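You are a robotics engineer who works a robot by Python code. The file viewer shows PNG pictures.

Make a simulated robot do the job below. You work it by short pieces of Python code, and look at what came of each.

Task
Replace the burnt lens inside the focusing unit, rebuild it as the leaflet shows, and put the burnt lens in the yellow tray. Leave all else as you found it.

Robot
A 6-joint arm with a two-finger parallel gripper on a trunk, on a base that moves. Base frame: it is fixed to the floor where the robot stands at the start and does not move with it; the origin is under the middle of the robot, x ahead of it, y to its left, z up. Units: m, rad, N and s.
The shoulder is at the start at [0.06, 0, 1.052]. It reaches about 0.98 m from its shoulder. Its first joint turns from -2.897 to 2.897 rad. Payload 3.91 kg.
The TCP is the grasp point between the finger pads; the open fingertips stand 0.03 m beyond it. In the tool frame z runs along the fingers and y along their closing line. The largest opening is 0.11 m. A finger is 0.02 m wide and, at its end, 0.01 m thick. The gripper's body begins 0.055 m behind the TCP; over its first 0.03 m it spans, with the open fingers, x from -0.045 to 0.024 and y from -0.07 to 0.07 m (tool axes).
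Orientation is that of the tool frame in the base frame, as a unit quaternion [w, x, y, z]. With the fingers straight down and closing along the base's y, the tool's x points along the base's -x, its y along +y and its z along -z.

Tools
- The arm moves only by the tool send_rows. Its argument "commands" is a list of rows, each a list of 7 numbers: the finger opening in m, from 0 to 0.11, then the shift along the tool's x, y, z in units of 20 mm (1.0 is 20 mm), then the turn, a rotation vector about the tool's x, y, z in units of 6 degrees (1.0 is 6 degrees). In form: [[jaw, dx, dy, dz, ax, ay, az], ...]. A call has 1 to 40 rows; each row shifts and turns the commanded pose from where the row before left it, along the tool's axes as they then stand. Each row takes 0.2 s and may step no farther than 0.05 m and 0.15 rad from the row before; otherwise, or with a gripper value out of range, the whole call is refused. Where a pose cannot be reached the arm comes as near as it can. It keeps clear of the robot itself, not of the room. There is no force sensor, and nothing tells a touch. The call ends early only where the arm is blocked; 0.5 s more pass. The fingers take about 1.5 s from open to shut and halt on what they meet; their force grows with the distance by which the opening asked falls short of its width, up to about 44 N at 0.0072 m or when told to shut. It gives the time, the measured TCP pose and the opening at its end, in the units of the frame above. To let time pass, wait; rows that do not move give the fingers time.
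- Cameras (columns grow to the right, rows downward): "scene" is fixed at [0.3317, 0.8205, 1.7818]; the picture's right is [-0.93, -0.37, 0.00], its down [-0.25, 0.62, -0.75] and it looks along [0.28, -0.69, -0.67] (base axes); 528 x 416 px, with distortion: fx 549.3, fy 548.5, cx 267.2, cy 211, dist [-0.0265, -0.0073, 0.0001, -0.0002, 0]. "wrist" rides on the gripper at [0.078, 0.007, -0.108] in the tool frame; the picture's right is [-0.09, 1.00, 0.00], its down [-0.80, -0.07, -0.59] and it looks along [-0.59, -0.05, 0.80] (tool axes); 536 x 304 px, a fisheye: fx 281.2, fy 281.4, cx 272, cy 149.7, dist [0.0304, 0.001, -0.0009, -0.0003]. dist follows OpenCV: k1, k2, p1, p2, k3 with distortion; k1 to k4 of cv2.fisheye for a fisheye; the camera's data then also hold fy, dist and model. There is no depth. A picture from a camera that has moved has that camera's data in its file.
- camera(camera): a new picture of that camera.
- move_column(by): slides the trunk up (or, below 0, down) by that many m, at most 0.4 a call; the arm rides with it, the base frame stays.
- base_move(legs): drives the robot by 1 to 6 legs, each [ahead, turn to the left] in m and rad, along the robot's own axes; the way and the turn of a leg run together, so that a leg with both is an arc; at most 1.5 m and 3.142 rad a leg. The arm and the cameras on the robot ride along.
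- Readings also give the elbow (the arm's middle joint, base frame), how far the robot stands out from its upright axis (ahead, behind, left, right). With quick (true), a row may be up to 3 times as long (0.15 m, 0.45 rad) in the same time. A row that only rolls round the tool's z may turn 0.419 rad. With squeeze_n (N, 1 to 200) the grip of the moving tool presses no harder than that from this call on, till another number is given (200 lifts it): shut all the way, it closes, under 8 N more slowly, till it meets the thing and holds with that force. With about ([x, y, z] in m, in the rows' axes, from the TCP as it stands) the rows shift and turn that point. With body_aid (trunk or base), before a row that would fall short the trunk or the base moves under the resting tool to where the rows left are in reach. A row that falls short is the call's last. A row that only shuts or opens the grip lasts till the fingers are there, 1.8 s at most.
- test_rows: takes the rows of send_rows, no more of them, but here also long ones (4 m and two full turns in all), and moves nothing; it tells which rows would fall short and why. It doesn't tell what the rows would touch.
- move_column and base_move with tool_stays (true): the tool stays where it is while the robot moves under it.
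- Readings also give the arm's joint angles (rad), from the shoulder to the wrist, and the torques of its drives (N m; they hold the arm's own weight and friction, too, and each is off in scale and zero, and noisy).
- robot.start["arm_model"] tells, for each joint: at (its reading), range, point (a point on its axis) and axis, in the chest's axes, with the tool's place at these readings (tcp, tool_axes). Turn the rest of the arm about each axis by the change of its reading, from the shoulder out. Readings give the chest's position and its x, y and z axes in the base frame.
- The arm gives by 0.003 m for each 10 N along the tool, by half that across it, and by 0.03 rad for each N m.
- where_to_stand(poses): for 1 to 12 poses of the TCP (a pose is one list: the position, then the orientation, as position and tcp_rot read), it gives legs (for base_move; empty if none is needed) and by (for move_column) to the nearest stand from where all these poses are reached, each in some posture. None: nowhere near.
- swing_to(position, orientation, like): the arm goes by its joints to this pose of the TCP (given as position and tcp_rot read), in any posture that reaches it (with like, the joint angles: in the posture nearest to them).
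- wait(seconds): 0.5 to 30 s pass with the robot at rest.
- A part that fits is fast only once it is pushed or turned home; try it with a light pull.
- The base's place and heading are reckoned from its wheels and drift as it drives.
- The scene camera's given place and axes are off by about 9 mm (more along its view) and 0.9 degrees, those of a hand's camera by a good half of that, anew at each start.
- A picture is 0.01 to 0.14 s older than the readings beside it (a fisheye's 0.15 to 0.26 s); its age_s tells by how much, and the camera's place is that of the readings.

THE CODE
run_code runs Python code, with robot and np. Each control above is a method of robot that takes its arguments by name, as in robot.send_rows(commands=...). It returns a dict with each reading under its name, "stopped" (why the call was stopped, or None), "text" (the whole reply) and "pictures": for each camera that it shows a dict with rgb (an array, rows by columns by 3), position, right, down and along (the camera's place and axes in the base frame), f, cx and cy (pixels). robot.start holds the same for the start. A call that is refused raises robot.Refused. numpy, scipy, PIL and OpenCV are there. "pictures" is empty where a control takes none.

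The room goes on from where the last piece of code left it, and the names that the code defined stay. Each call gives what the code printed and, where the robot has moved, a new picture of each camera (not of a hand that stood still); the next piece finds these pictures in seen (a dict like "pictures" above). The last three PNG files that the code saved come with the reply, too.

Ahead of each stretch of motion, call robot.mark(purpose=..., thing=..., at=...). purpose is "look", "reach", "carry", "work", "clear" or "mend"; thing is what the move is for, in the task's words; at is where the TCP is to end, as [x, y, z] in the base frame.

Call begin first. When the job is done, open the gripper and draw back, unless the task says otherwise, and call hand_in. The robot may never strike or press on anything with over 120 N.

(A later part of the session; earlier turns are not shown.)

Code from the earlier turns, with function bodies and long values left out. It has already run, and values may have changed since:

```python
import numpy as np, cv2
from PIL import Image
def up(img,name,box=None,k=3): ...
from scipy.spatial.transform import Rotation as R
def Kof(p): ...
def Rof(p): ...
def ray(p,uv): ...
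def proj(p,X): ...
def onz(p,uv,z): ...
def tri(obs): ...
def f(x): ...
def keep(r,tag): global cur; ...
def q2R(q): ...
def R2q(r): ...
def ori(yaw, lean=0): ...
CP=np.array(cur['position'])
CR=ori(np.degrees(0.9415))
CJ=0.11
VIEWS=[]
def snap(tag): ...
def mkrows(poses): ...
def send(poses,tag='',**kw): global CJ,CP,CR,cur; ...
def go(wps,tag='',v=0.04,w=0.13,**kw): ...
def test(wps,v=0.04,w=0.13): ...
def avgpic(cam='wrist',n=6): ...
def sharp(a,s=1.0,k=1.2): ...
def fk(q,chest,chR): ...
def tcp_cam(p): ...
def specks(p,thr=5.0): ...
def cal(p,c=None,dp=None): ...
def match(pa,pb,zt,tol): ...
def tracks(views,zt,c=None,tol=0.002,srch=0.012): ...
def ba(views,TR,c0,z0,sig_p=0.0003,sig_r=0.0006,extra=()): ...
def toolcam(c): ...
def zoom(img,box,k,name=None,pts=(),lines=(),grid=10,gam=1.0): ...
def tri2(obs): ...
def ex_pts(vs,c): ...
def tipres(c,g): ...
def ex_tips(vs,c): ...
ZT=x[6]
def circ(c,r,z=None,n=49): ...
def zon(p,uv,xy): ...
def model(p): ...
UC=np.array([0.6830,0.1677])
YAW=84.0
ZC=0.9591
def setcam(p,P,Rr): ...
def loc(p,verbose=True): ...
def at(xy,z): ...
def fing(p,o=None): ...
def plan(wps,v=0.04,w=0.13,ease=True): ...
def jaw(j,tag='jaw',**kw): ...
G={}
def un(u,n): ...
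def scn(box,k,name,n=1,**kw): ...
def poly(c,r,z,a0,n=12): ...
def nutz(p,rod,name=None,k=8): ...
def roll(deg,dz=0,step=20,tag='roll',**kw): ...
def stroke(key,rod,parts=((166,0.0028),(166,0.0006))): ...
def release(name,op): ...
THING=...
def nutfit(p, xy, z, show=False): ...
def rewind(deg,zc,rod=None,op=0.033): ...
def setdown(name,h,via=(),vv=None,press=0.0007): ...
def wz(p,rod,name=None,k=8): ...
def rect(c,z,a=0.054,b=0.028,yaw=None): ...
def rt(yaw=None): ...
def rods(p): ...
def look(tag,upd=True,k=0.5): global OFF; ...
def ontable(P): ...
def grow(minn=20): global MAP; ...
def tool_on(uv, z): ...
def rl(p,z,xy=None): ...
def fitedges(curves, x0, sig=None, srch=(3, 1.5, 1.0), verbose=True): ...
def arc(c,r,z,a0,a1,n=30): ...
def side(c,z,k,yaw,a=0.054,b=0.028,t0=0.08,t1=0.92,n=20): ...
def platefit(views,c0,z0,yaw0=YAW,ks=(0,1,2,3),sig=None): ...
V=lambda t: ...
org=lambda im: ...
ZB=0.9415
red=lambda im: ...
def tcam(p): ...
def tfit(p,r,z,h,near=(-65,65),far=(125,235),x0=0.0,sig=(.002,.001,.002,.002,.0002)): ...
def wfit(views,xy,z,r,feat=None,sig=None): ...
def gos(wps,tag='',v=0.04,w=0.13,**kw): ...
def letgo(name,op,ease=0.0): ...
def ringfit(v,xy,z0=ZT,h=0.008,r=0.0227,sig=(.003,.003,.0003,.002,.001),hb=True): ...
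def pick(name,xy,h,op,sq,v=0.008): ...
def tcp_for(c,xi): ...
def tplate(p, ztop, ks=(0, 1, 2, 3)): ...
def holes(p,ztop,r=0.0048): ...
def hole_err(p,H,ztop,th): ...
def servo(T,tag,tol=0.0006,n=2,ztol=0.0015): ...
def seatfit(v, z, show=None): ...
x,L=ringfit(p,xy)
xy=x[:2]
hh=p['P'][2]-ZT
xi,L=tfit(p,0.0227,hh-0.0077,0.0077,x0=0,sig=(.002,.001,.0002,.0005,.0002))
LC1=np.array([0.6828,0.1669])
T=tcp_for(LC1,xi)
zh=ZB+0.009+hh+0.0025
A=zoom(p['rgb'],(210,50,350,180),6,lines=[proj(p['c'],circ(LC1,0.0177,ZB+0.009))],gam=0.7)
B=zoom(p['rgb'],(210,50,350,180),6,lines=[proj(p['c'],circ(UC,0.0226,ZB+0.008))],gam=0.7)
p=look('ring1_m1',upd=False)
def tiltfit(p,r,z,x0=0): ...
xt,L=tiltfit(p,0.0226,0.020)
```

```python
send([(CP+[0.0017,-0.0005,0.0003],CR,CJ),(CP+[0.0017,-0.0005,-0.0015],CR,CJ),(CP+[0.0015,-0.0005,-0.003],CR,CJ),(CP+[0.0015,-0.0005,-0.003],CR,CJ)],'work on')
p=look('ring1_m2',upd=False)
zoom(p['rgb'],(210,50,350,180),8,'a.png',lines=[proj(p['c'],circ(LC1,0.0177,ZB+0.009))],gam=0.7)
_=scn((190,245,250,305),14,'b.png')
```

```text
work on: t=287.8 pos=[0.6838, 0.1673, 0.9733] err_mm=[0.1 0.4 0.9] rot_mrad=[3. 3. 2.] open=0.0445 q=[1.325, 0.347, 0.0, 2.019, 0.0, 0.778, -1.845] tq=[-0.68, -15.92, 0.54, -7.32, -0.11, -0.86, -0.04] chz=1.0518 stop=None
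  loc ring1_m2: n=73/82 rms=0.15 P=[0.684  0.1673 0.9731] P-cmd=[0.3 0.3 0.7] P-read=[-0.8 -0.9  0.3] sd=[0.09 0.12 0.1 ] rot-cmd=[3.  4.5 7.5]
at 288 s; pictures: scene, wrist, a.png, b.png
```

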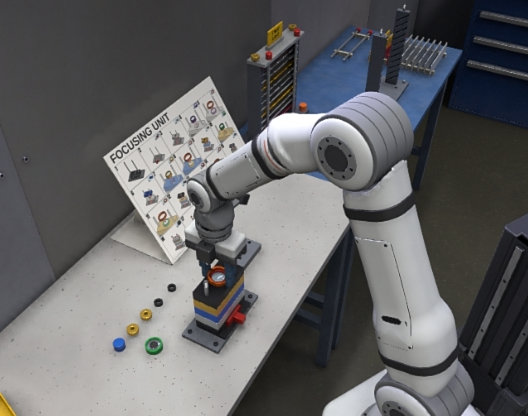

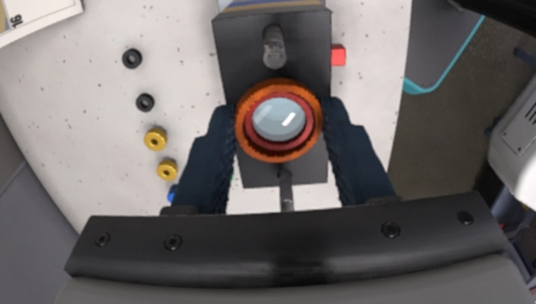

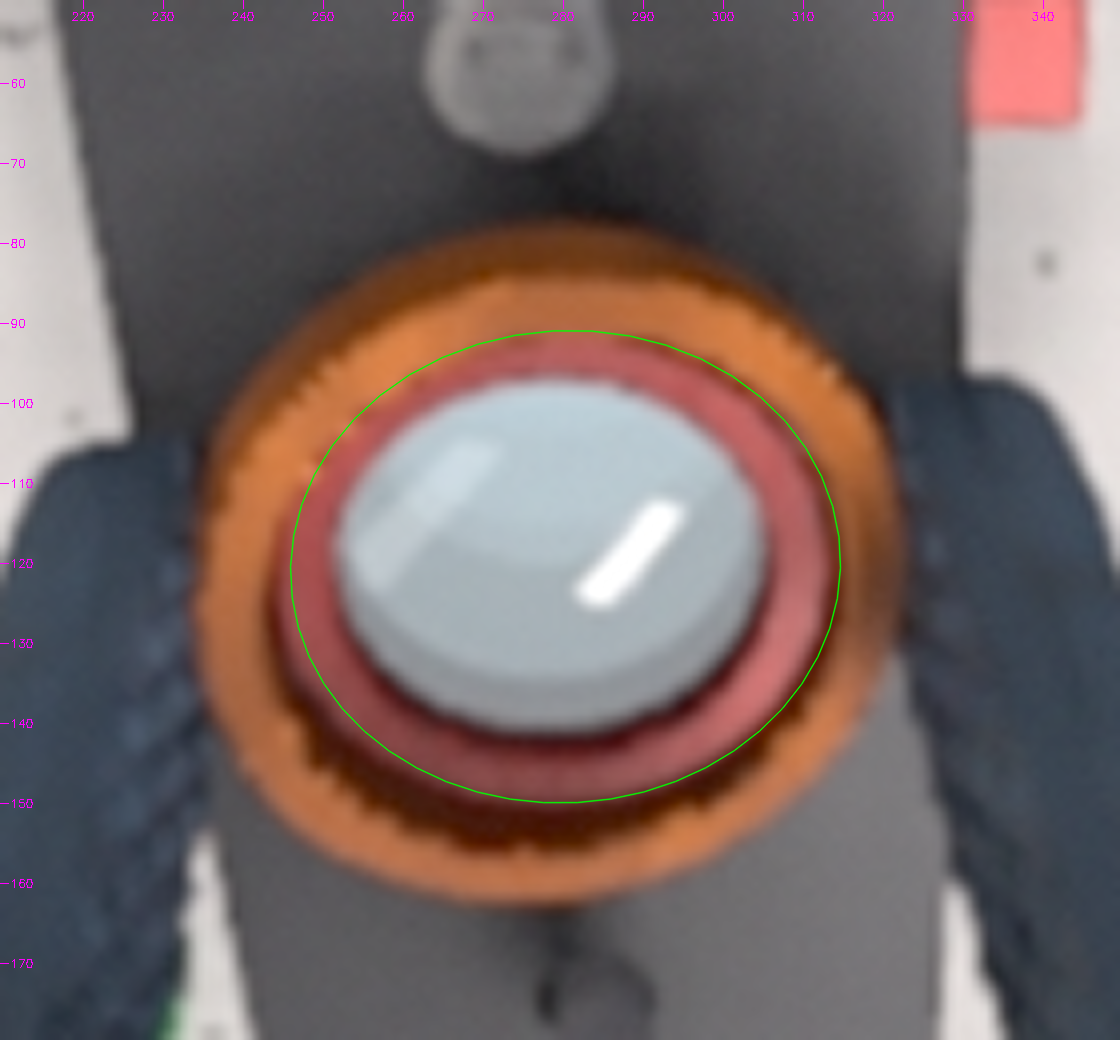

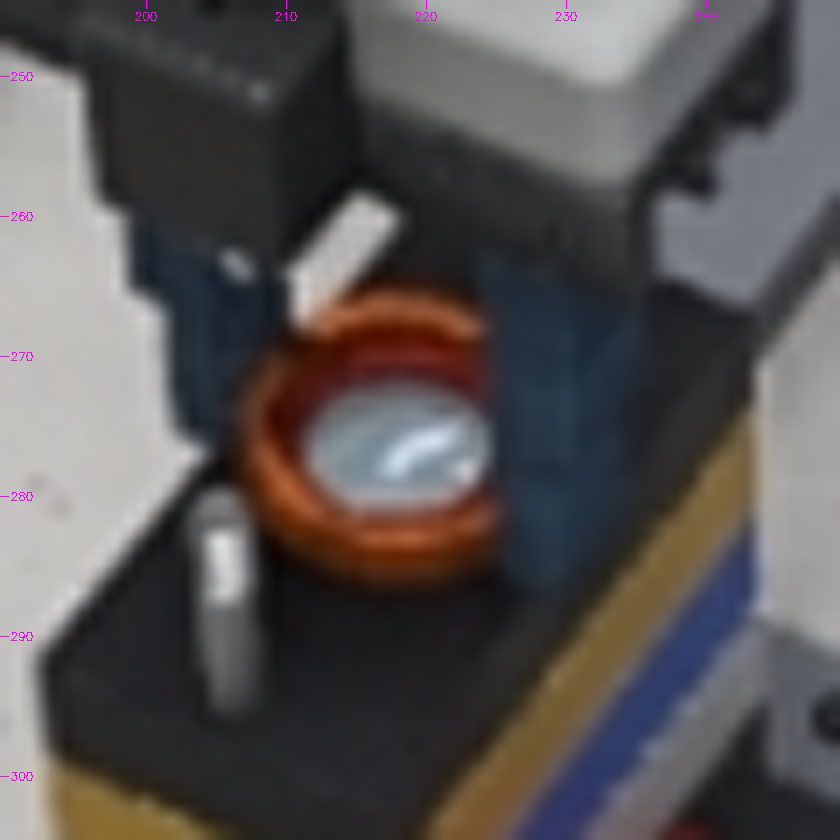

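```python
send([(CP+[-0.0005,0,0],CR,0.05),(CP+[-0.0008,0,0.0005],CR,0.058),(CP+[-0.0008,0,0.0005],CR,0.058)],'open')
p=look('ring1_m3',upd=False)
x,L=ringfit(p,LC1,z0=ZB,sig=(.003,.003,.0001,.002,.0002))
A=zoom(p['rgb'],(210,50,350,180),6,lines=[proj(p['c'],circ(UC,0.0226,ZB+0.008))],gam=0.7)
v=V('ring1_c');B=zoom(v['rgb'],(210,50,350,180),6,lines=[proj(v['c'],circ(UC,0.0226,ZB+0.008))],gam=0.7)
ringfit(v,UC,z0=ZB,sig=(.003,.003,.0001,.002,.0002))
Image.fromarray(np.hstack([A,B])).save('a.png')
_=scn((190,245,250,305),14,'b.png')
```

```text
open: t=289.0 pos=[0.6843, 0.167, 0.9716] err_mm=[ 1.4  0.1 -1.3] rot_mrad=[3. 3. 2.] open=0.058 q=[1.325, 0.347, 0.0, 2.021, 0.0, 0.777, -1.845] tq=[-0.56, -16.62, 0.3, -6.34, 0.05, -0.01, -0.06] chz=1.0518 stop=None
  loc ring1_m3: n=66/75 rms=0.16 P=[0.6842 0.1673 0.9716] P-cmd=[ 1.3  0.3 -1.3] P-read=[-0.   0.   0.5] sd=[0.09 0.11 0.1 ] rot-cmd=[2.3 4.9 7.3]
  fit [0.6842 0.1675 0.9415 0.008  0.0227] sd_mm [0.06 0.1  0.1  0.17 0.06] n [30, 30, 29] med px 0.15
  fit [0.6829 0.168  0.9415 0.0082 0.0227] sd_mm [0.06 0.12 0.1  0.19 0.06] n [30, 30, 30] med px 0.18
at 289 s; pictures: scene, wrist, a.png, b.png
```

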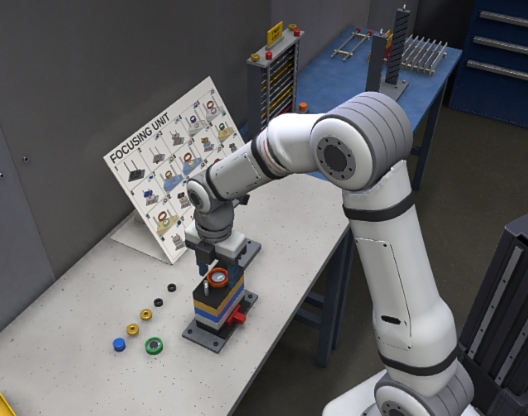

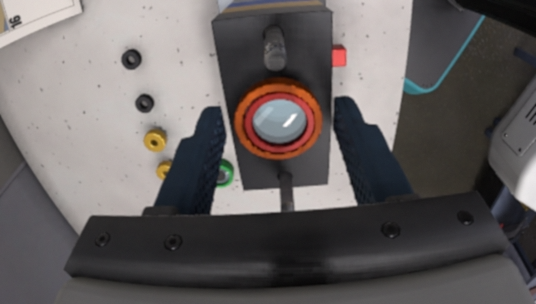

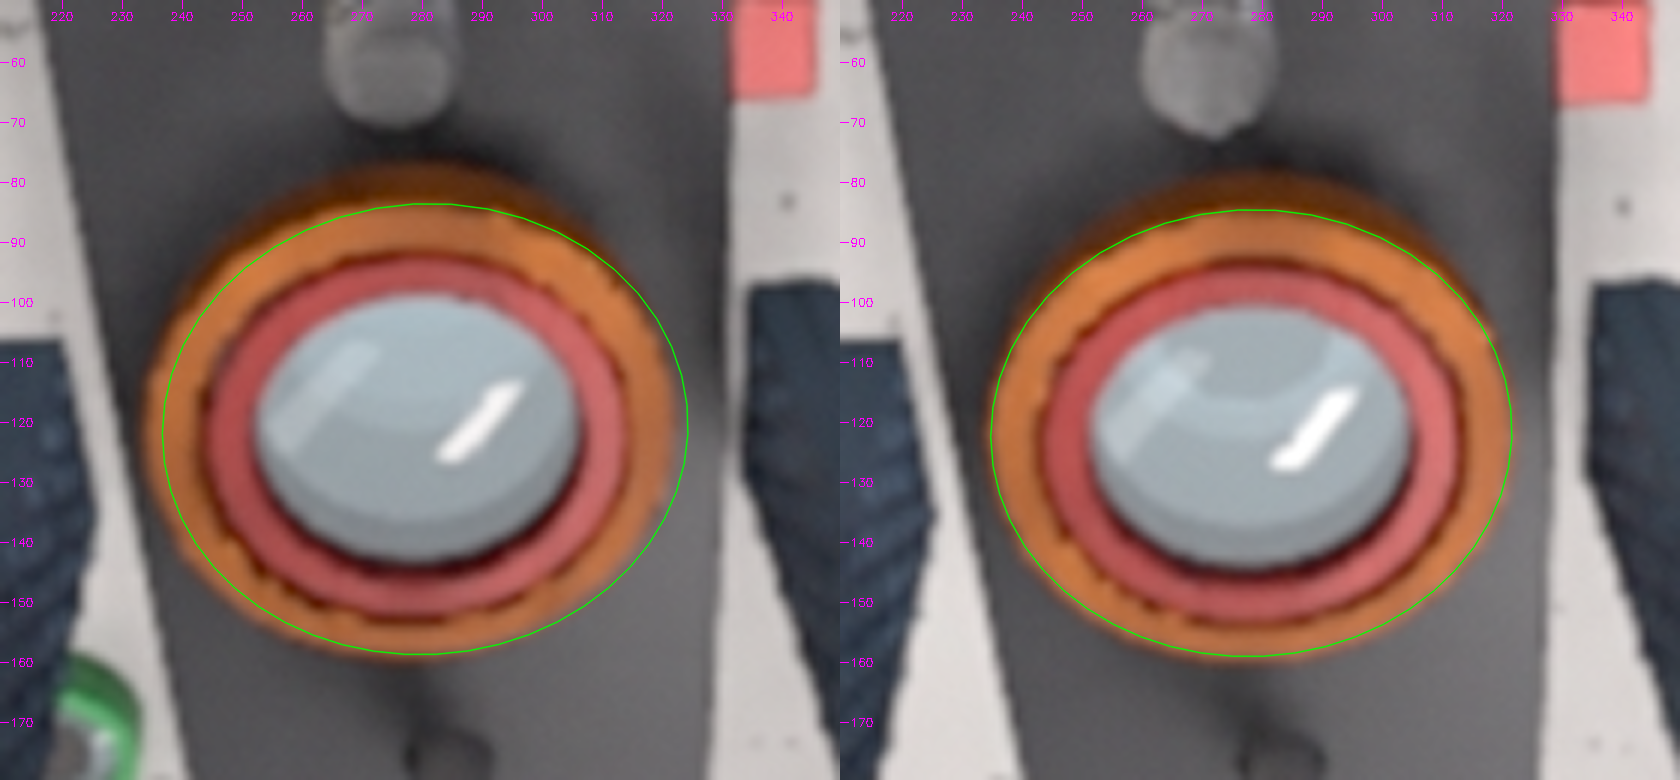

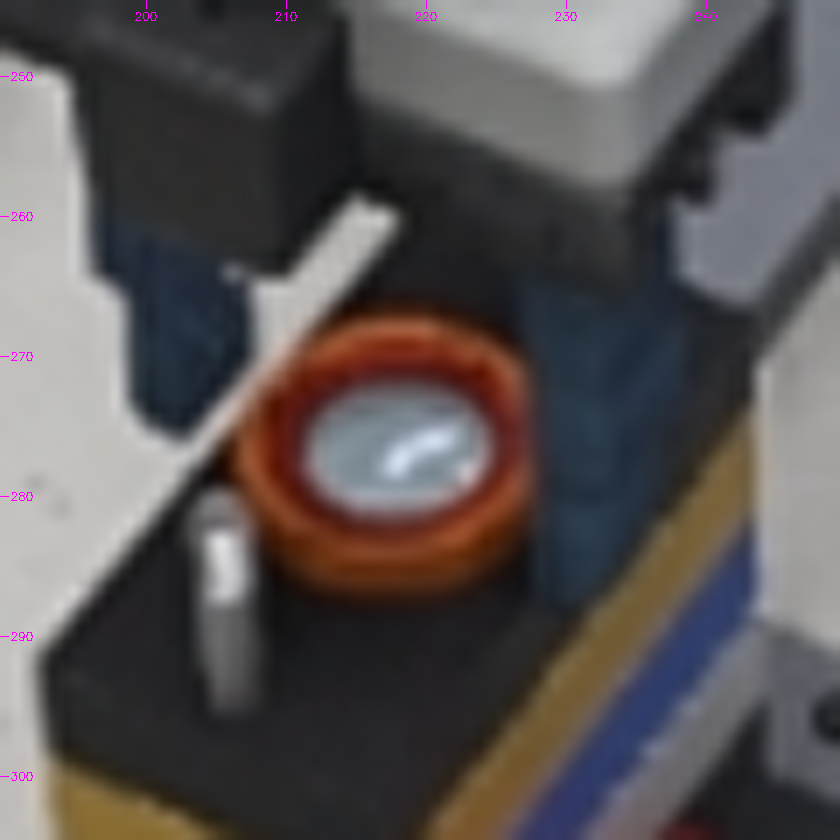

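```python
xb=platefit([G['cover']['vt']],G['cover']['Pt'][:2],ZT+0.018,ks=(1,3),sig=[.003,.003,.0005,.02])
robot.mark(purpose='reach',thing=THING['cover'],at=[*G['cover']['Pt'][:2],0.852])
OFF=np.array([0.0015,0.0003,-0.0005]);xy=G['cover']['Pt'][:2]
gos([(CP+[0,0,0.02],None,None),(at(UC,1.024),None,0.074),(at(un(-0.10,0.03),1.02),None,None),(at(xy,0.95),None,None),(at(xy,0.90),None,None),(at(xy,ZT+0.055),None,None)],'to cover',v=[0.015,0.03,0.04,0.04,0.04,0.018])
p=look('cover_p')
xb=platefit([p],xy,ZT+0.018,sig=[.003,.003,.001,.02])
zoom(p['rgb'],(180,0,380,215),4,'a.png',lines=[proj(p['c'],rect(xb,xb[2],yaw=np.degrees(xb[3])))],gam=0.6)
```

```text
fit [ 0.7165 -0.0068  0.837   1.4664] sd_mm [2.98 0.32 0.1  2.09] n [19, 20] med px 0.08
   yaw 84.01614987923993 offset u,n mm [-170.     51.58]
to cover: t=291.7 pos=[0.7166, -0.0062, 0.8737] err_mm=[ 1.6  0.5 -0.9] rot_mrad=[0. 3. 5.] open=0.0737 q=[1.588, 0.724, 0.0, 1.676, 0.0, 0.742, -2.11] tq=[-0.29, -23.9, 0.47, -6.06, 0.01, -0.1, -0.09] chz=1.0518 stop=None
  loc cover_p: n=23/64 rms=0.25 P=[ 0.7173 -0.0066  0.875 ] P-cmd=[2.3 0.  0.4] P-read=[ 0.1 -0.5  1.5] sd=[0.1  0.08 0.08] rot-cmd=[ 3.7  0.8 10.9]
  fit [ 0.7167 -0.0067  0.8369  1.4724] sd_mm [0.05 0.05 0.11 1.69] n [19, 18, 19, 20] med px 0.15
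   yaw 84.3618768374268 offset u,n mm [-169.93   51.78]
at 292 s; pictures: scene, wrist, a.png
```

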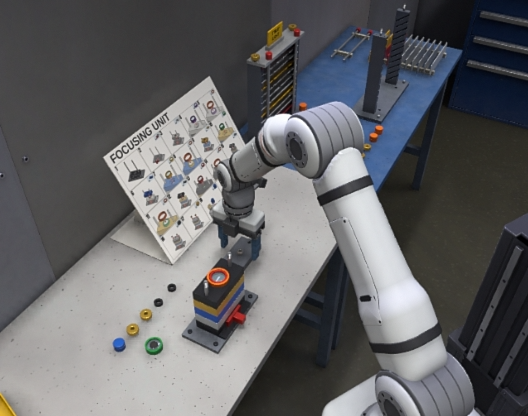

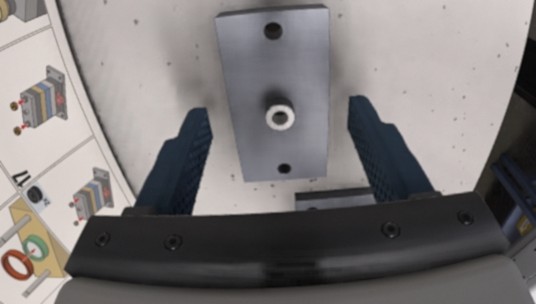

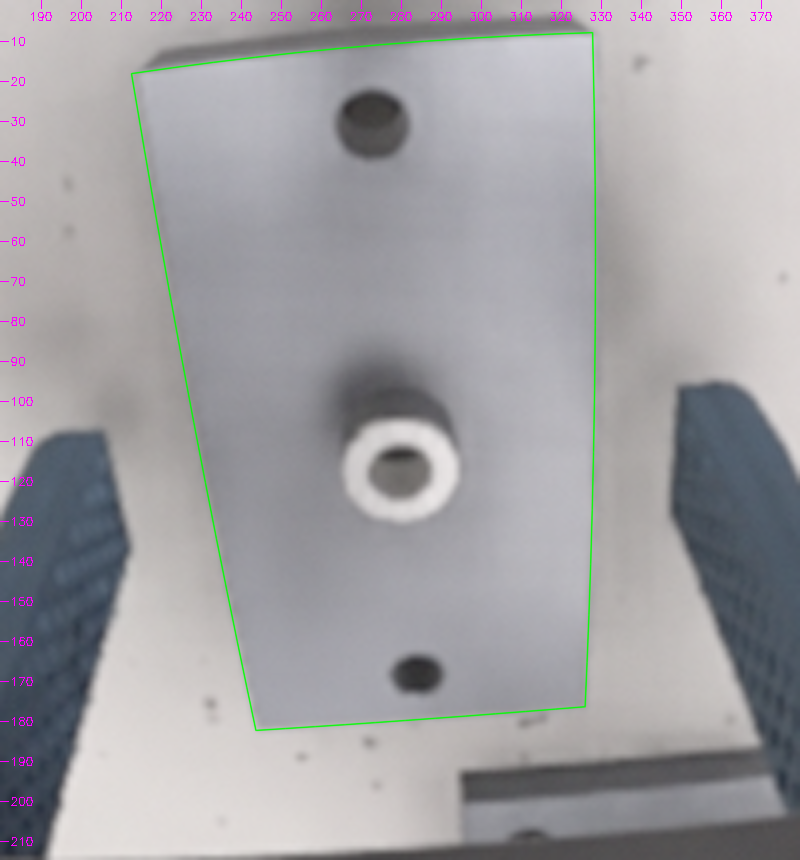

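```python
p=pick('cover',xb[:2],0.0335,0.068,35,v=0.010)
hc=p['P'][2]-ZT
def holes2(p,ztop):
    c=tcam(p)
    def h(x,s,a0,a1): return arc([x[0]+s*0.044*np.cos(x[3]),x[1]+s*0.044*np.sin(x[3])],x[4],x[2],a0,a1)
    x=fitedges([(c,lambda x:h(x,1,40,320),None,0),(c,lambda x:h(x,-1,0,350),None,0)],[0,0,ztop,0,0.0046],sig=[.002,.002,.002,.02,.0003],srch=(2,1.2,1.0))
    return x,[proj(c,h(x,1,0,360)),proj(c,h(x,-1,0,360))]
xo,_=holes2(V('cover5'),0.0153);print('at removal',G['cover']['P'])
xi,L=holes2(p,hc-0.018);print(hc)
robot.mark(purpose='carry',thing=THING['cover'],at=[*UC,ZB+hc])
T=tcp_for(UC,xi);hc=xi[2]+0.018;zh=0.9804+hc+0.003;print(T,zh,hc)
OFF=np.array([0.0011,-0.0003,0.0])
gos([(CP+[0,0,0.04],None,None),(at(un(-0.165,0.045),0.98),None,None),(at(un(-0.125,0.035),1.03),None,None),(at(un(-0.008,0),1.032),None,None),(at(T,1.028),None,None),(at(T,zh),None,None)],'carry cover',v=[0.025,0.04,0.035,0.035,0.015,0.008])
p=look('cover_h0',upd=False)
xi2,L=holes2(p,xi[2]);print(np.r_[T,zh]-p['P'],(p['R']*ori(YAW).inv()).as_rotvec())
zoom(p['rgb'],(180,0,380,215),5,'a.png',lines=L+rods(p),gam=0.6)
```

```text
down cover: t=293.3 pos=[0.7175, -0.0065, 0.8511] err_mm=[ 2.1  0.6 -1.1] rot_mrad=[1. 1. 5.] open=0.0682 q=[1.588, 0.768, 0.0, 1.67, 0.0, 0.707, -2.11] tq=[-0.38, -23.08, 0.18, -6.32, 0.05, -0.11, -0.06] chz=1.0518 stop=None
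  loc cover_p2: n=16/66 rms=0.28 P=[ 0.7189 -0.0079  0.8505] P-cmd=[ 3.5 -0.8 -1.7] P-read=[ 1.  -1.1 -0.2] sd=[0.1  0.09 0.12] rot-cmd=[ 3.4  1.7 11.9]
   off [-2.1  1.2  2.2]
centre: t=293.9 pos=[0.7156, -0.007, 0.8515] err_mm=[ 1.9 -0.8 -2.4] rot_mrad=[1. 1. 5.] open=0.0682 q=[1.588, 0.763, 0.0, 1.677, 0.0, 0.703, -2.11] tq=[-0.36, -23.93, 0.32, -5.89, 0.06, -0.1, -0.11] chz=1.0518 stop=None
grip cover: t=295.2 pos=[0.7154, -0.0071, 0.8514] err_mm=[ 1.7 -0.9 -2.5] rot_mrad=[2. 4. 5.] open=0.0558 q=[1.588, 0.763, 0.0, 1.677, 0.0, 0.705, -2.11] tq=[-0.53, -24.63, 0.18, -6.81, 0.02, -0.03, -0.07] chz=1.0518 stop=None
  loc cover_p3: n=20/67 rms=0.31 P=[ 0.7169 -0.0073  0.851 ] P-cmd=[ 3.2 -1.1 -2.9] P-read=[ 0.6 -0.2 -0.4] sd=[0.08 0.07 0.07] rot-cmd=[ 4.   3.6 11.3]
  fit [ 0.0003  0.      0.0145 -0.0018  0.0043] sd_mm [0.12 0.06 0.21 1.26 0.05] n [29, 30] med px 0.25
at removal [0.6831 0.1681 0.9744]
  fit [-0.0004  0.0001  0.014   0.0037  0.0045] sd_mm [0.11 0.06 0.21 1.32 0.04] n [30, 30] med px 0.23
0.03189562557970915
[0.683  0.1672] 1.0153656461509282 0.03196564615092818
carry cover: t=298.1 pos=[0.6819, 0.1664, 1.0159] err_mm=[-0.  -1.1  0.5] rot_mrad=[0. 0. 5.] open=0.0558 q=[1.328, 0.279, 0.0, 1.981, 0.0, 0.883, -1.848] tq=[-0.74, -17.1, 0.42, -7.46, 0.07, -0.03, -0.03] chz=1.0518 stop=None
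  loc cover_h0: n=63/78 rms=0.19 P=[0.6832 0.166  1.0163] P-cmd=[ 1.3 -1.6  0.9] P-read=[ 0.3 -0.4  0.6] sd=[0.14 0.17 0.14] rot-cmd=[1.3 2.2 8.3]
  fit [-0.0007 -0.      0.0143 -0.0018  0.0043] sd_mm [0.12 0.05 0.2  1.11 0.05] n [25, 30] med px 0.15
[-0.0002  0.0013 -0.0009] [0.0013 0.0022 0.0005]
at 298 s; pictures: scene, wrist, a.png
```

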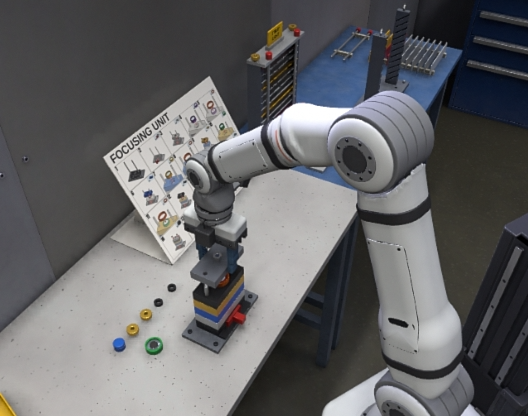

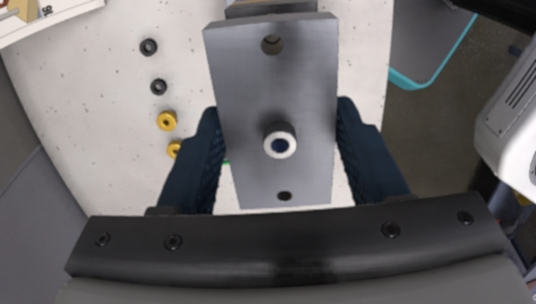

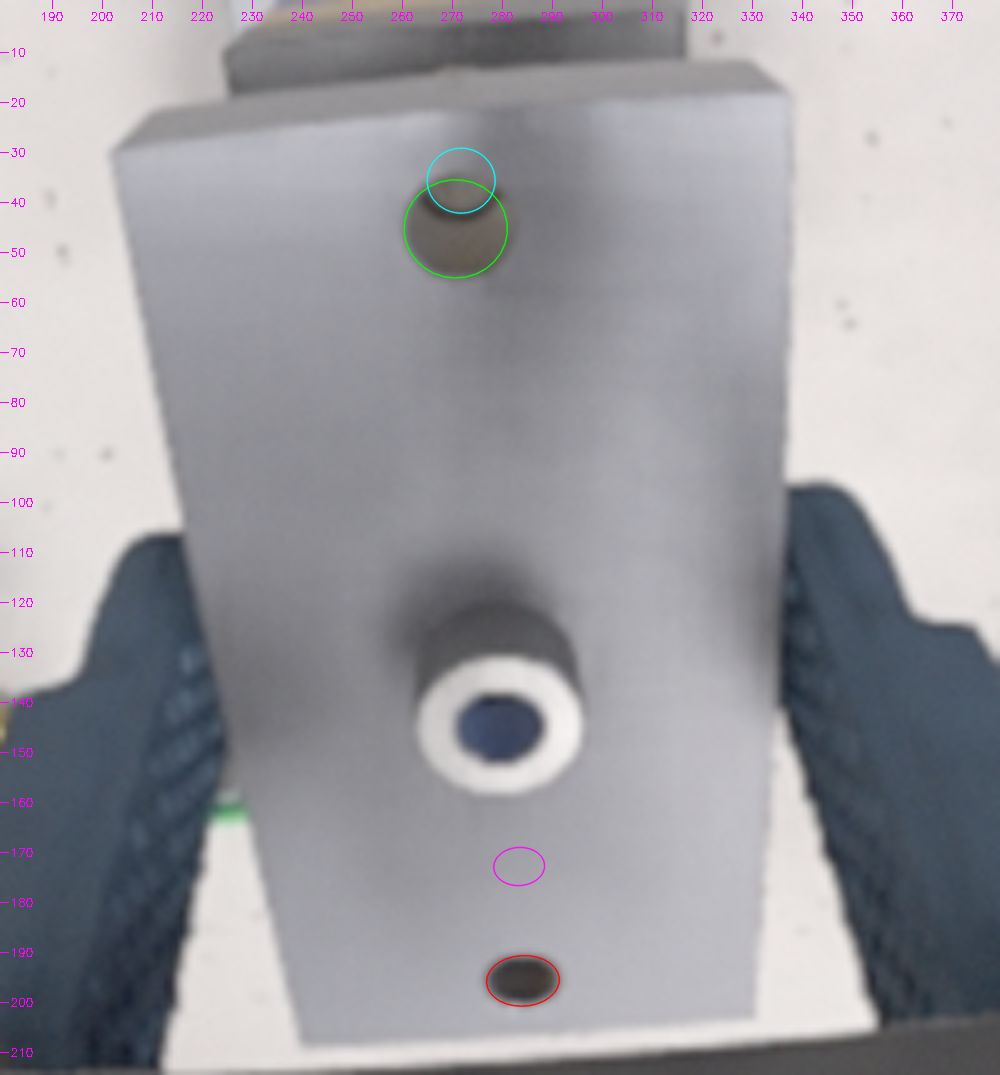

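```python
T=np.array([0.6830,0.1671])
e=np.r_[T,1.0138]-p['P']
send([(CP+e*[0.9,0.9,1],CR,CJ)]*2,'closer')
p=servo([*T,1.0138],'cover_h',tol=0.0008,n=1,ztol=0.002)
gos([(CP+[0,0,-0.007],None,None)],'onto rods',v=0.003)
p=look('cover_i1',upd=False)
xi2,L=holes2(p,xi[2])
zoom(p['rgb'],(180,0,380,215),4,'a.png',lines=L+rods(p),gam=0.6)
```

```text
closer: t=298.7 pos=[0.6835, 0.1669, 1.0123] err_mm=[ 1.8 -1.7 -0.6] rot_mrad=[0. 0. 5.] open=0.0558 q=[1.325, 0.281, 0.0, 1.986, 0.0, 0.874, -1.847] tq=[-0.48, -17.09, 0.58, -7.69, 0.08, 0.05, -0.09] chz=1.0524 stop=None
  loc cover_h: n=61/78 rms=0.17 P=[0.683  0.1668 1.0134] P-cmd=[ 1.3 -1.8  0.5] P-read=[-0.5 -0.9  1.2] sd=[0.14 0.17 0.14] rot-cmd=[2.  0.9 8.3]
   left mm [-0.04  0.34  0.41]
onto rods: t=299.9 pos=[0.6825, 0.1681, 1.0071] err_mm=[ 0.8 -0.5  1.2] rot_mrad=[0. 3. 5.] open=0.0558 q=[1.325, 0.29, 0.0, 1.995, 0.0, 0.859, -1.845] tq=[-0.62, -17.2, 0.51, -7.68, 0.04, -0.02, -0.12] chz=1.0524 stop=None
  loc cover_i1: n=64/77 rms=0.16 P=[0.6829 0.1677 1.0062] P-cmd=[ 1.2 -0.9  0.3] P-read=[ 0.3 -0.4 -0.3] sd=[0.13 0.15 0.13] rot-cmd=[2.3 2.4 8.6]
  fit [-0.0005  0.0001  0.014   0.0035  0.0045] sd_mm [0.09 0.06 0.18 1.35 0.03] n [30, 30] med px 0.23
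at 300 s; pictures: scene, wrist, a.png
```

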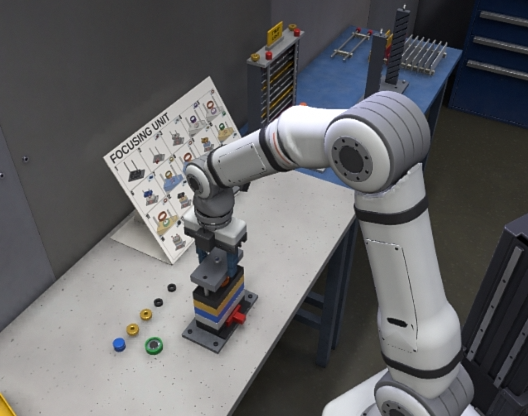

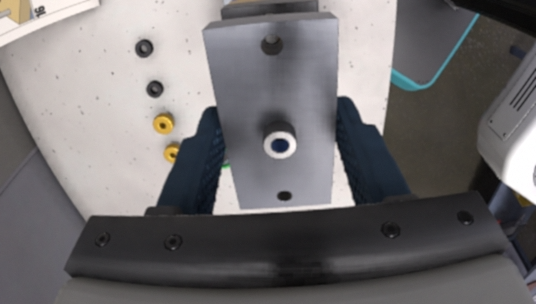

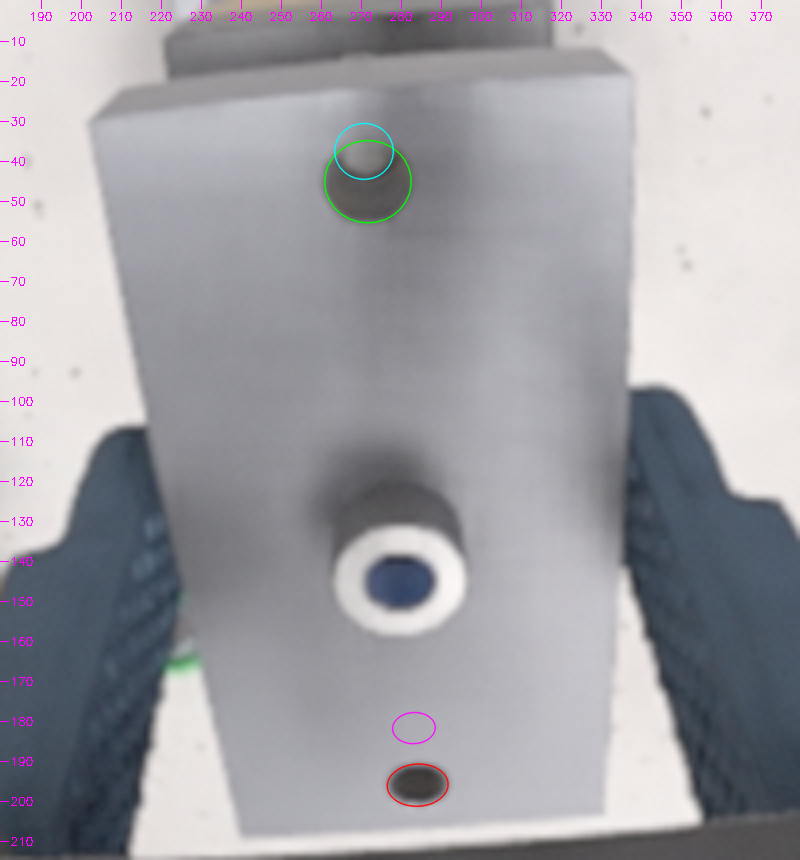

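```python
gos([(np.array([CP[0]+0.0005,CP[1]-0.0004,0.985]),None,None),(np.array([CP[0]+0.0005,CP[1]-0.0004,0.9778]),None,None)],'cover down',v=[0.010,0.004])
p=look('cover_i2',upd=False)
if p['P'][2]<0.9798:
    gos([(np.array([CP[0],CP[1],0.9720]),None,None)],'seat cover',v=0.004)
    p=look('cover_i3',upd=False)
xi2,L=holes2(p,xi[2]);print('cover top',p['P'][2]-xi[2])
zoom(p['rgb'],(180,0,380,215),4,'a.png',lines=rods(p)+[proj(p['c'],rect(UC,ZC))],gam=0.6)
_=scn((170,230,280,340),9,'b.png')
```

```text
cover down: t=301.5 pos=[0.6838, 0.1676, 0.9767] err_mm=[ 1.6 -0.6 -1.1] rot_mrad=[0. 3. 5.] open=0.0558 q=[1.325, 0.335, 0.0, 2.021, 0.0, 0.787, -1.845] tq=[-0.39, -17.22, 0.3, -7.29, 0.16, -0.03, -0.15] chz=1.0523 stop=None
  loc cover_i2: n=71/81 rms=0.18 P=[0.6829 0.1679 0.98  ] P-cmd=[ 0.6 -0.3  2.2] P-read=[-0.8  0.1  3.7] sd=[0.1  0.12 0.11] rot-cmd=[-2.6 -0.7  8.7]
  fit [-0.0009 -0.0001  0.0145 -0.0045  0.0047] sd_mm [0.15 0.06 0.21 1.38 0.06] n [19, 24] med px 0.24
cover top 0.966074210242393
at 301 s; pictures: scene, wrist, a.png, b.png
```

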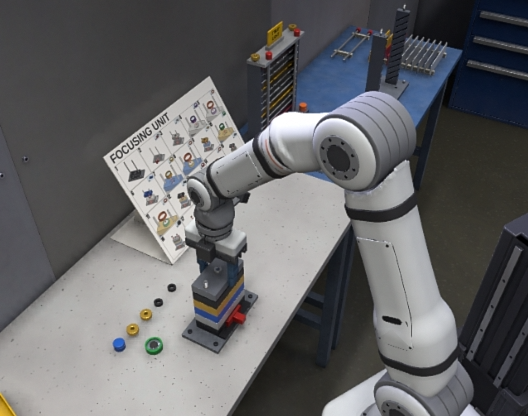

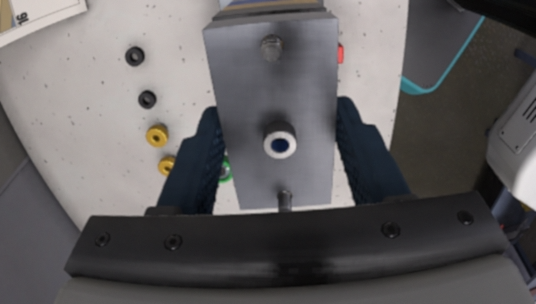

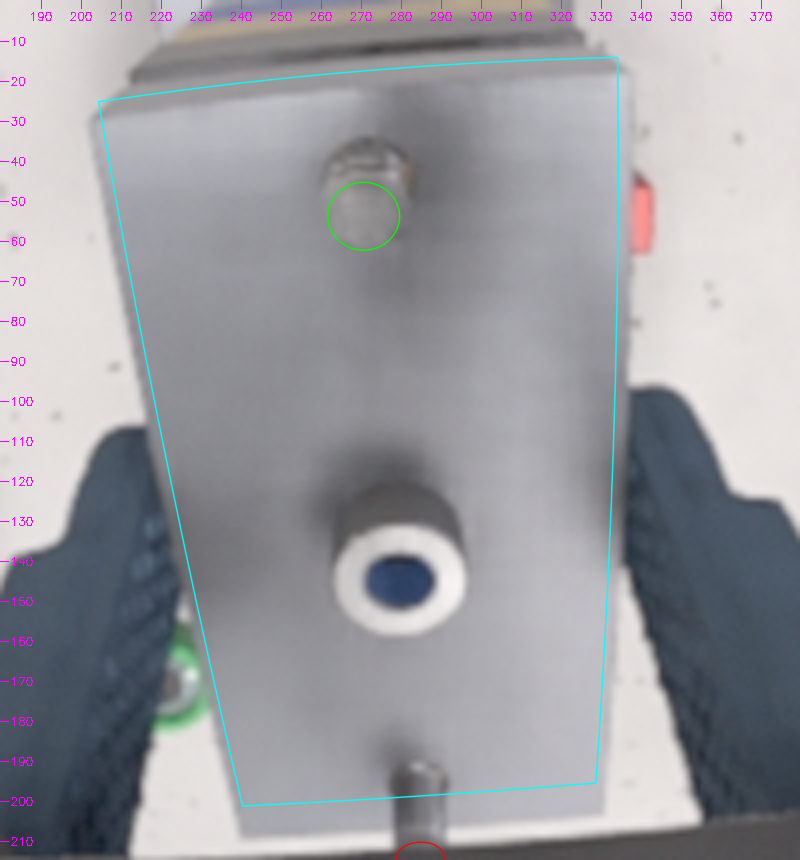

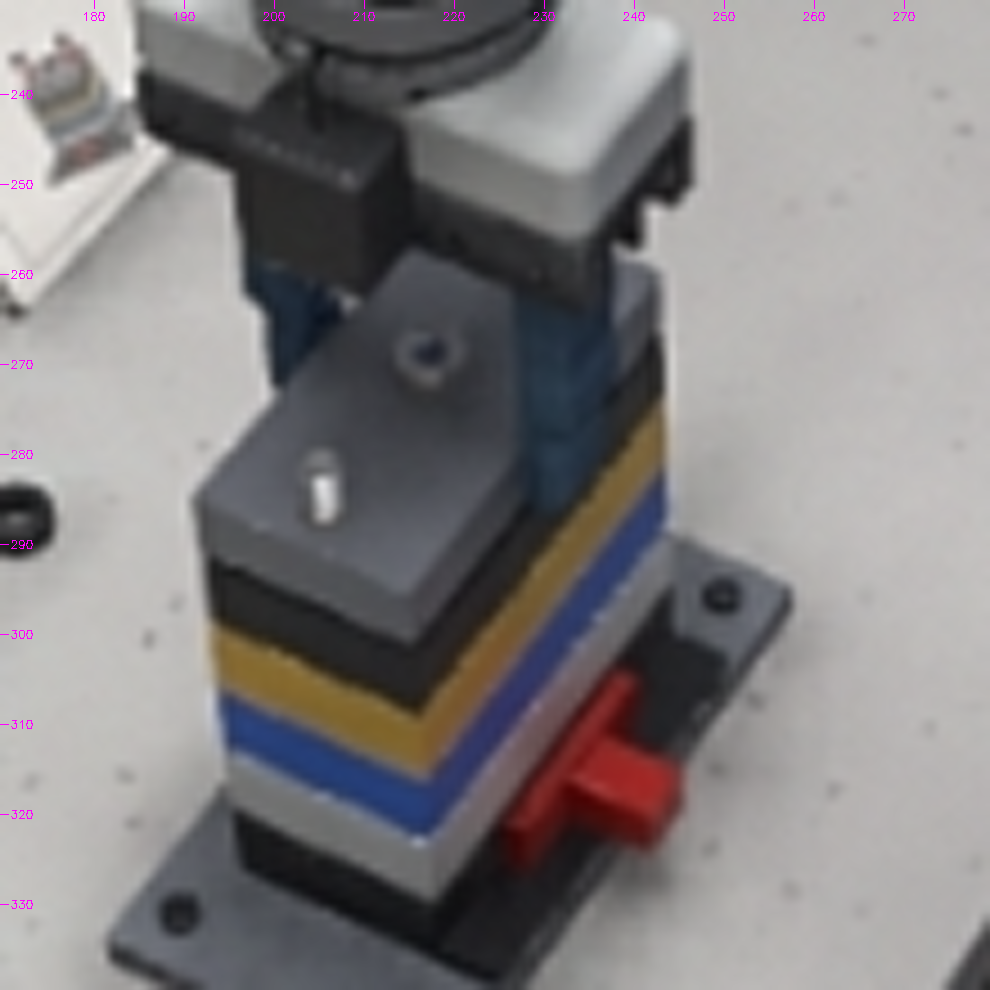

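```python
gos([(np.array([CP[0],CP[1],0.9715]),None,None)],'seat cover',v=0.004)
p=look('cover_i3',upd=False)
print('cover top',p['P'][2]-xi[2],'before',G['cover']['P'][2]-xo[2])
zoom(p['rgb'],(180,0,380,215),4,'a.png',lines=rods(p)+[proj(p['c'],rect(UC,ZC))],gam=0.6)
_=scn((170,230,280,340),9,'b.png')
```

```text
seat cover: t=302.6 pos=[0.6821, 0.1673, 0.9738] err_mm=[-0.1 -0.9  2.3] rot_mrad=[-1.  1.  5.] open=0.0558 q=[1.321, 0.342, 0.0, 2.025, -0.003, 0.777, -1.841] tq=[-2.23, -14.99, 0.18, -5.86, 0.59, -0.26, 0.19] chz=1.052 stop=None
  loc cover_i3: n=67/82 rms=0.14 P=[0.6833 0.1675 0.9736] P-cmd=[ 1.1 -0.7  2.1] P-read=[-0.1  0.1  0.1] sd=[0.09 0.13 0.11] rot-cmd=[0.2 3.  8.8]
cover top 0.9596091137651238 before 0.9599575716499635
at 303 s; pictures: scene, wrist, a.png, b.png
```

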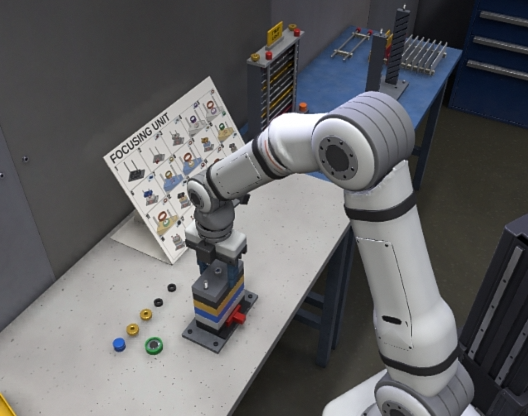

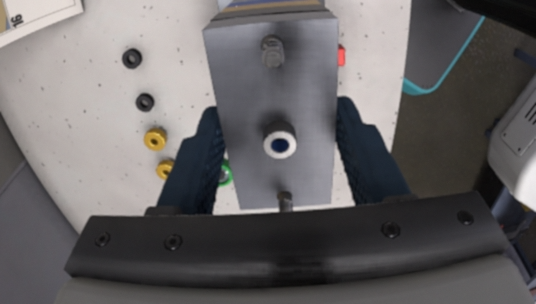

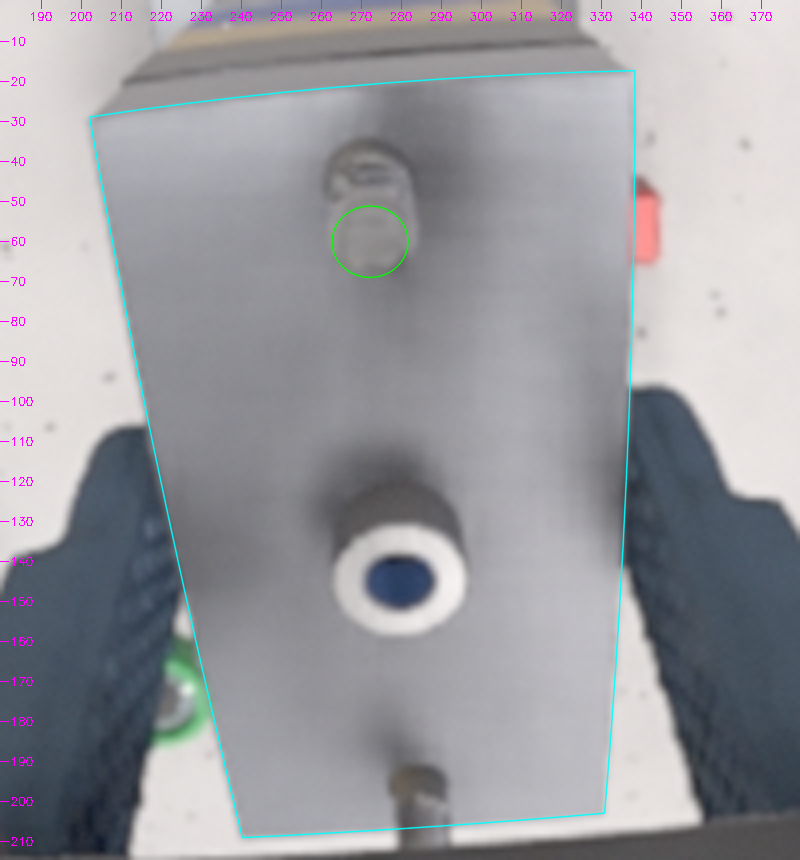

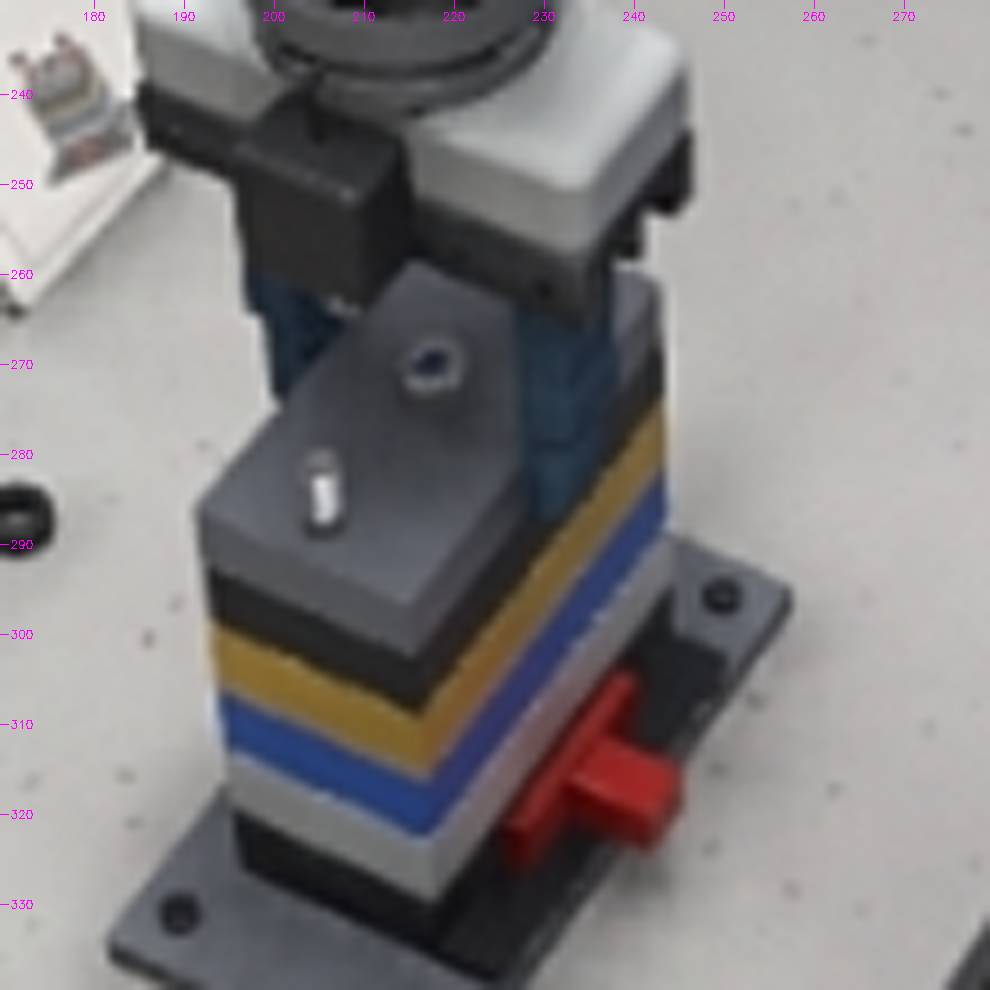

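```python
print([v['tag'] for v in VIEWS])
for nm in ['wA','wB','nutA','nutB']:
    v=G[nm]['vt']; print(nm, v['tag'], v['P'])
v=G['wA']['vt']
zoom(v['rgb'],(130,20,430,200),4,'a.png',gam=0.7)
v=G['wB']['vt']
zoom(v['rgb'],(130,20,430,200),4,'b.png',gam=0.7)
r=robot.camera(camera='scene')['pictures']['scene']; Image.fromarray(r['rgb']).resize((1056,832),Image.BICUBIC).save('c.png')
```

```text
['tray', 'unit1', 'unit2', 'lens1', 'leaf1', 'cap1', 'cap2', 'cap3', 'cap3b', 'cap3c', 'cap4', 'cap5', 'cap6', 'cap7', 'cap8', 'cap9', 'cap10', 'nutB0', 'nutB1', 'nutB2', 'nutB3', 'nutB4', 'nutB4b', 'nutB5', 'nutB6', 'nutB7', 'nutB8', 'nutB9', 'nutB10', 'nutB11', 'nutB12_0', 'nutB12_1', 'nutB12_2', 'nutB_1162', 'nutB_1328', 'nutB_1494', 'nutB_x', 'nutB_lift', 'nutB_above', 'nutB_set', 'nutB_rel', 'nutA1', 'nutA2', 'nutA_300', 'nutA_600', 'nutA_900', 'nutA_1200', 'nutA_g5', 'nutA_1455', 'nutA_above', 'nutA_set', 'nutA_rel', 'wB1', 'wB2', 'wB3', 'wB4', 'wB_above', 'wB_set', 'wB_rel', 'wA1', 'wA2', 'wA3', 'wA_above', 'wA_set', 'wA_rel', 'cover1', 'cover2', 'cover3', 'cover4', 'cover5', 'cover_above', 'cover_set', 'cover_rel', 'ring1_a', 'ring1_b', 'ring1_c', 'ring1_d', 'ring1_e', 'ring1_above', 'ring1_set', 'ring1_rel', 'red_a', 'red_b', 'red_c', 'red_d', 'red_e', 'red_set', 'red_rel', 'black_a', 'black_b', 'black_c', 'black_d', 'black_above', 'black_set', 'black_rel', 'ring2_a', 'ring2_c', 'ring2_d', 'ring2_e', 'ring2_above', 'ring2_set', 'ring2_rel', 'burnt_a', 'burnt_b', 'burnt_c', 'burnt_d', 'burnt_above', 'burnt_set', 'burnt_rel', 'seat', 'new_a', 'new_b', 'new_c', 'new_h', 'new_in', 'new_in2', 'new_go', 'ring2_p', 'ring2_p2', 'ring2_p3', 'ring2_h0', 'ring2_h', 'ring2_h0', 'ring2_in', 'ring2_go', 'black_p', 'black_p2', 'black_p3', 'black_h0', 'black_h', 'black_h0', 'black_h1', 'black_h2',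 'black_i1', 'black_i2', 'black_go', 'red_p', 'red_p2', 'red_p3', 'red_h', 'red_h0', 'red_in', 'red_go', 'ring1_p', 'ring1_p2', 'ring1_p3', 'ring1_h', 'ring1_h0', 'ring1_h1', 'ring1_in', 'ring1_m1', 'ring1_m2', 'ring1_m3', 'cover_p', 'cover_p2', 'cover_p3', 'cover_h0', 'cover_h', 'cover_i1', 'cover_i2', 'cover_i3']
wA wA_rel [0.821  0.1417 0.849 ]
wB wB_rel [0.8284 0.1886 0.8492]
nutA nutA_rel [0.831  0.2323 0.8522]
nutB nutB_rel [0.8359 0.2771 0.8527]
at 303 s; pictures: a.png, b.png, c.png
```

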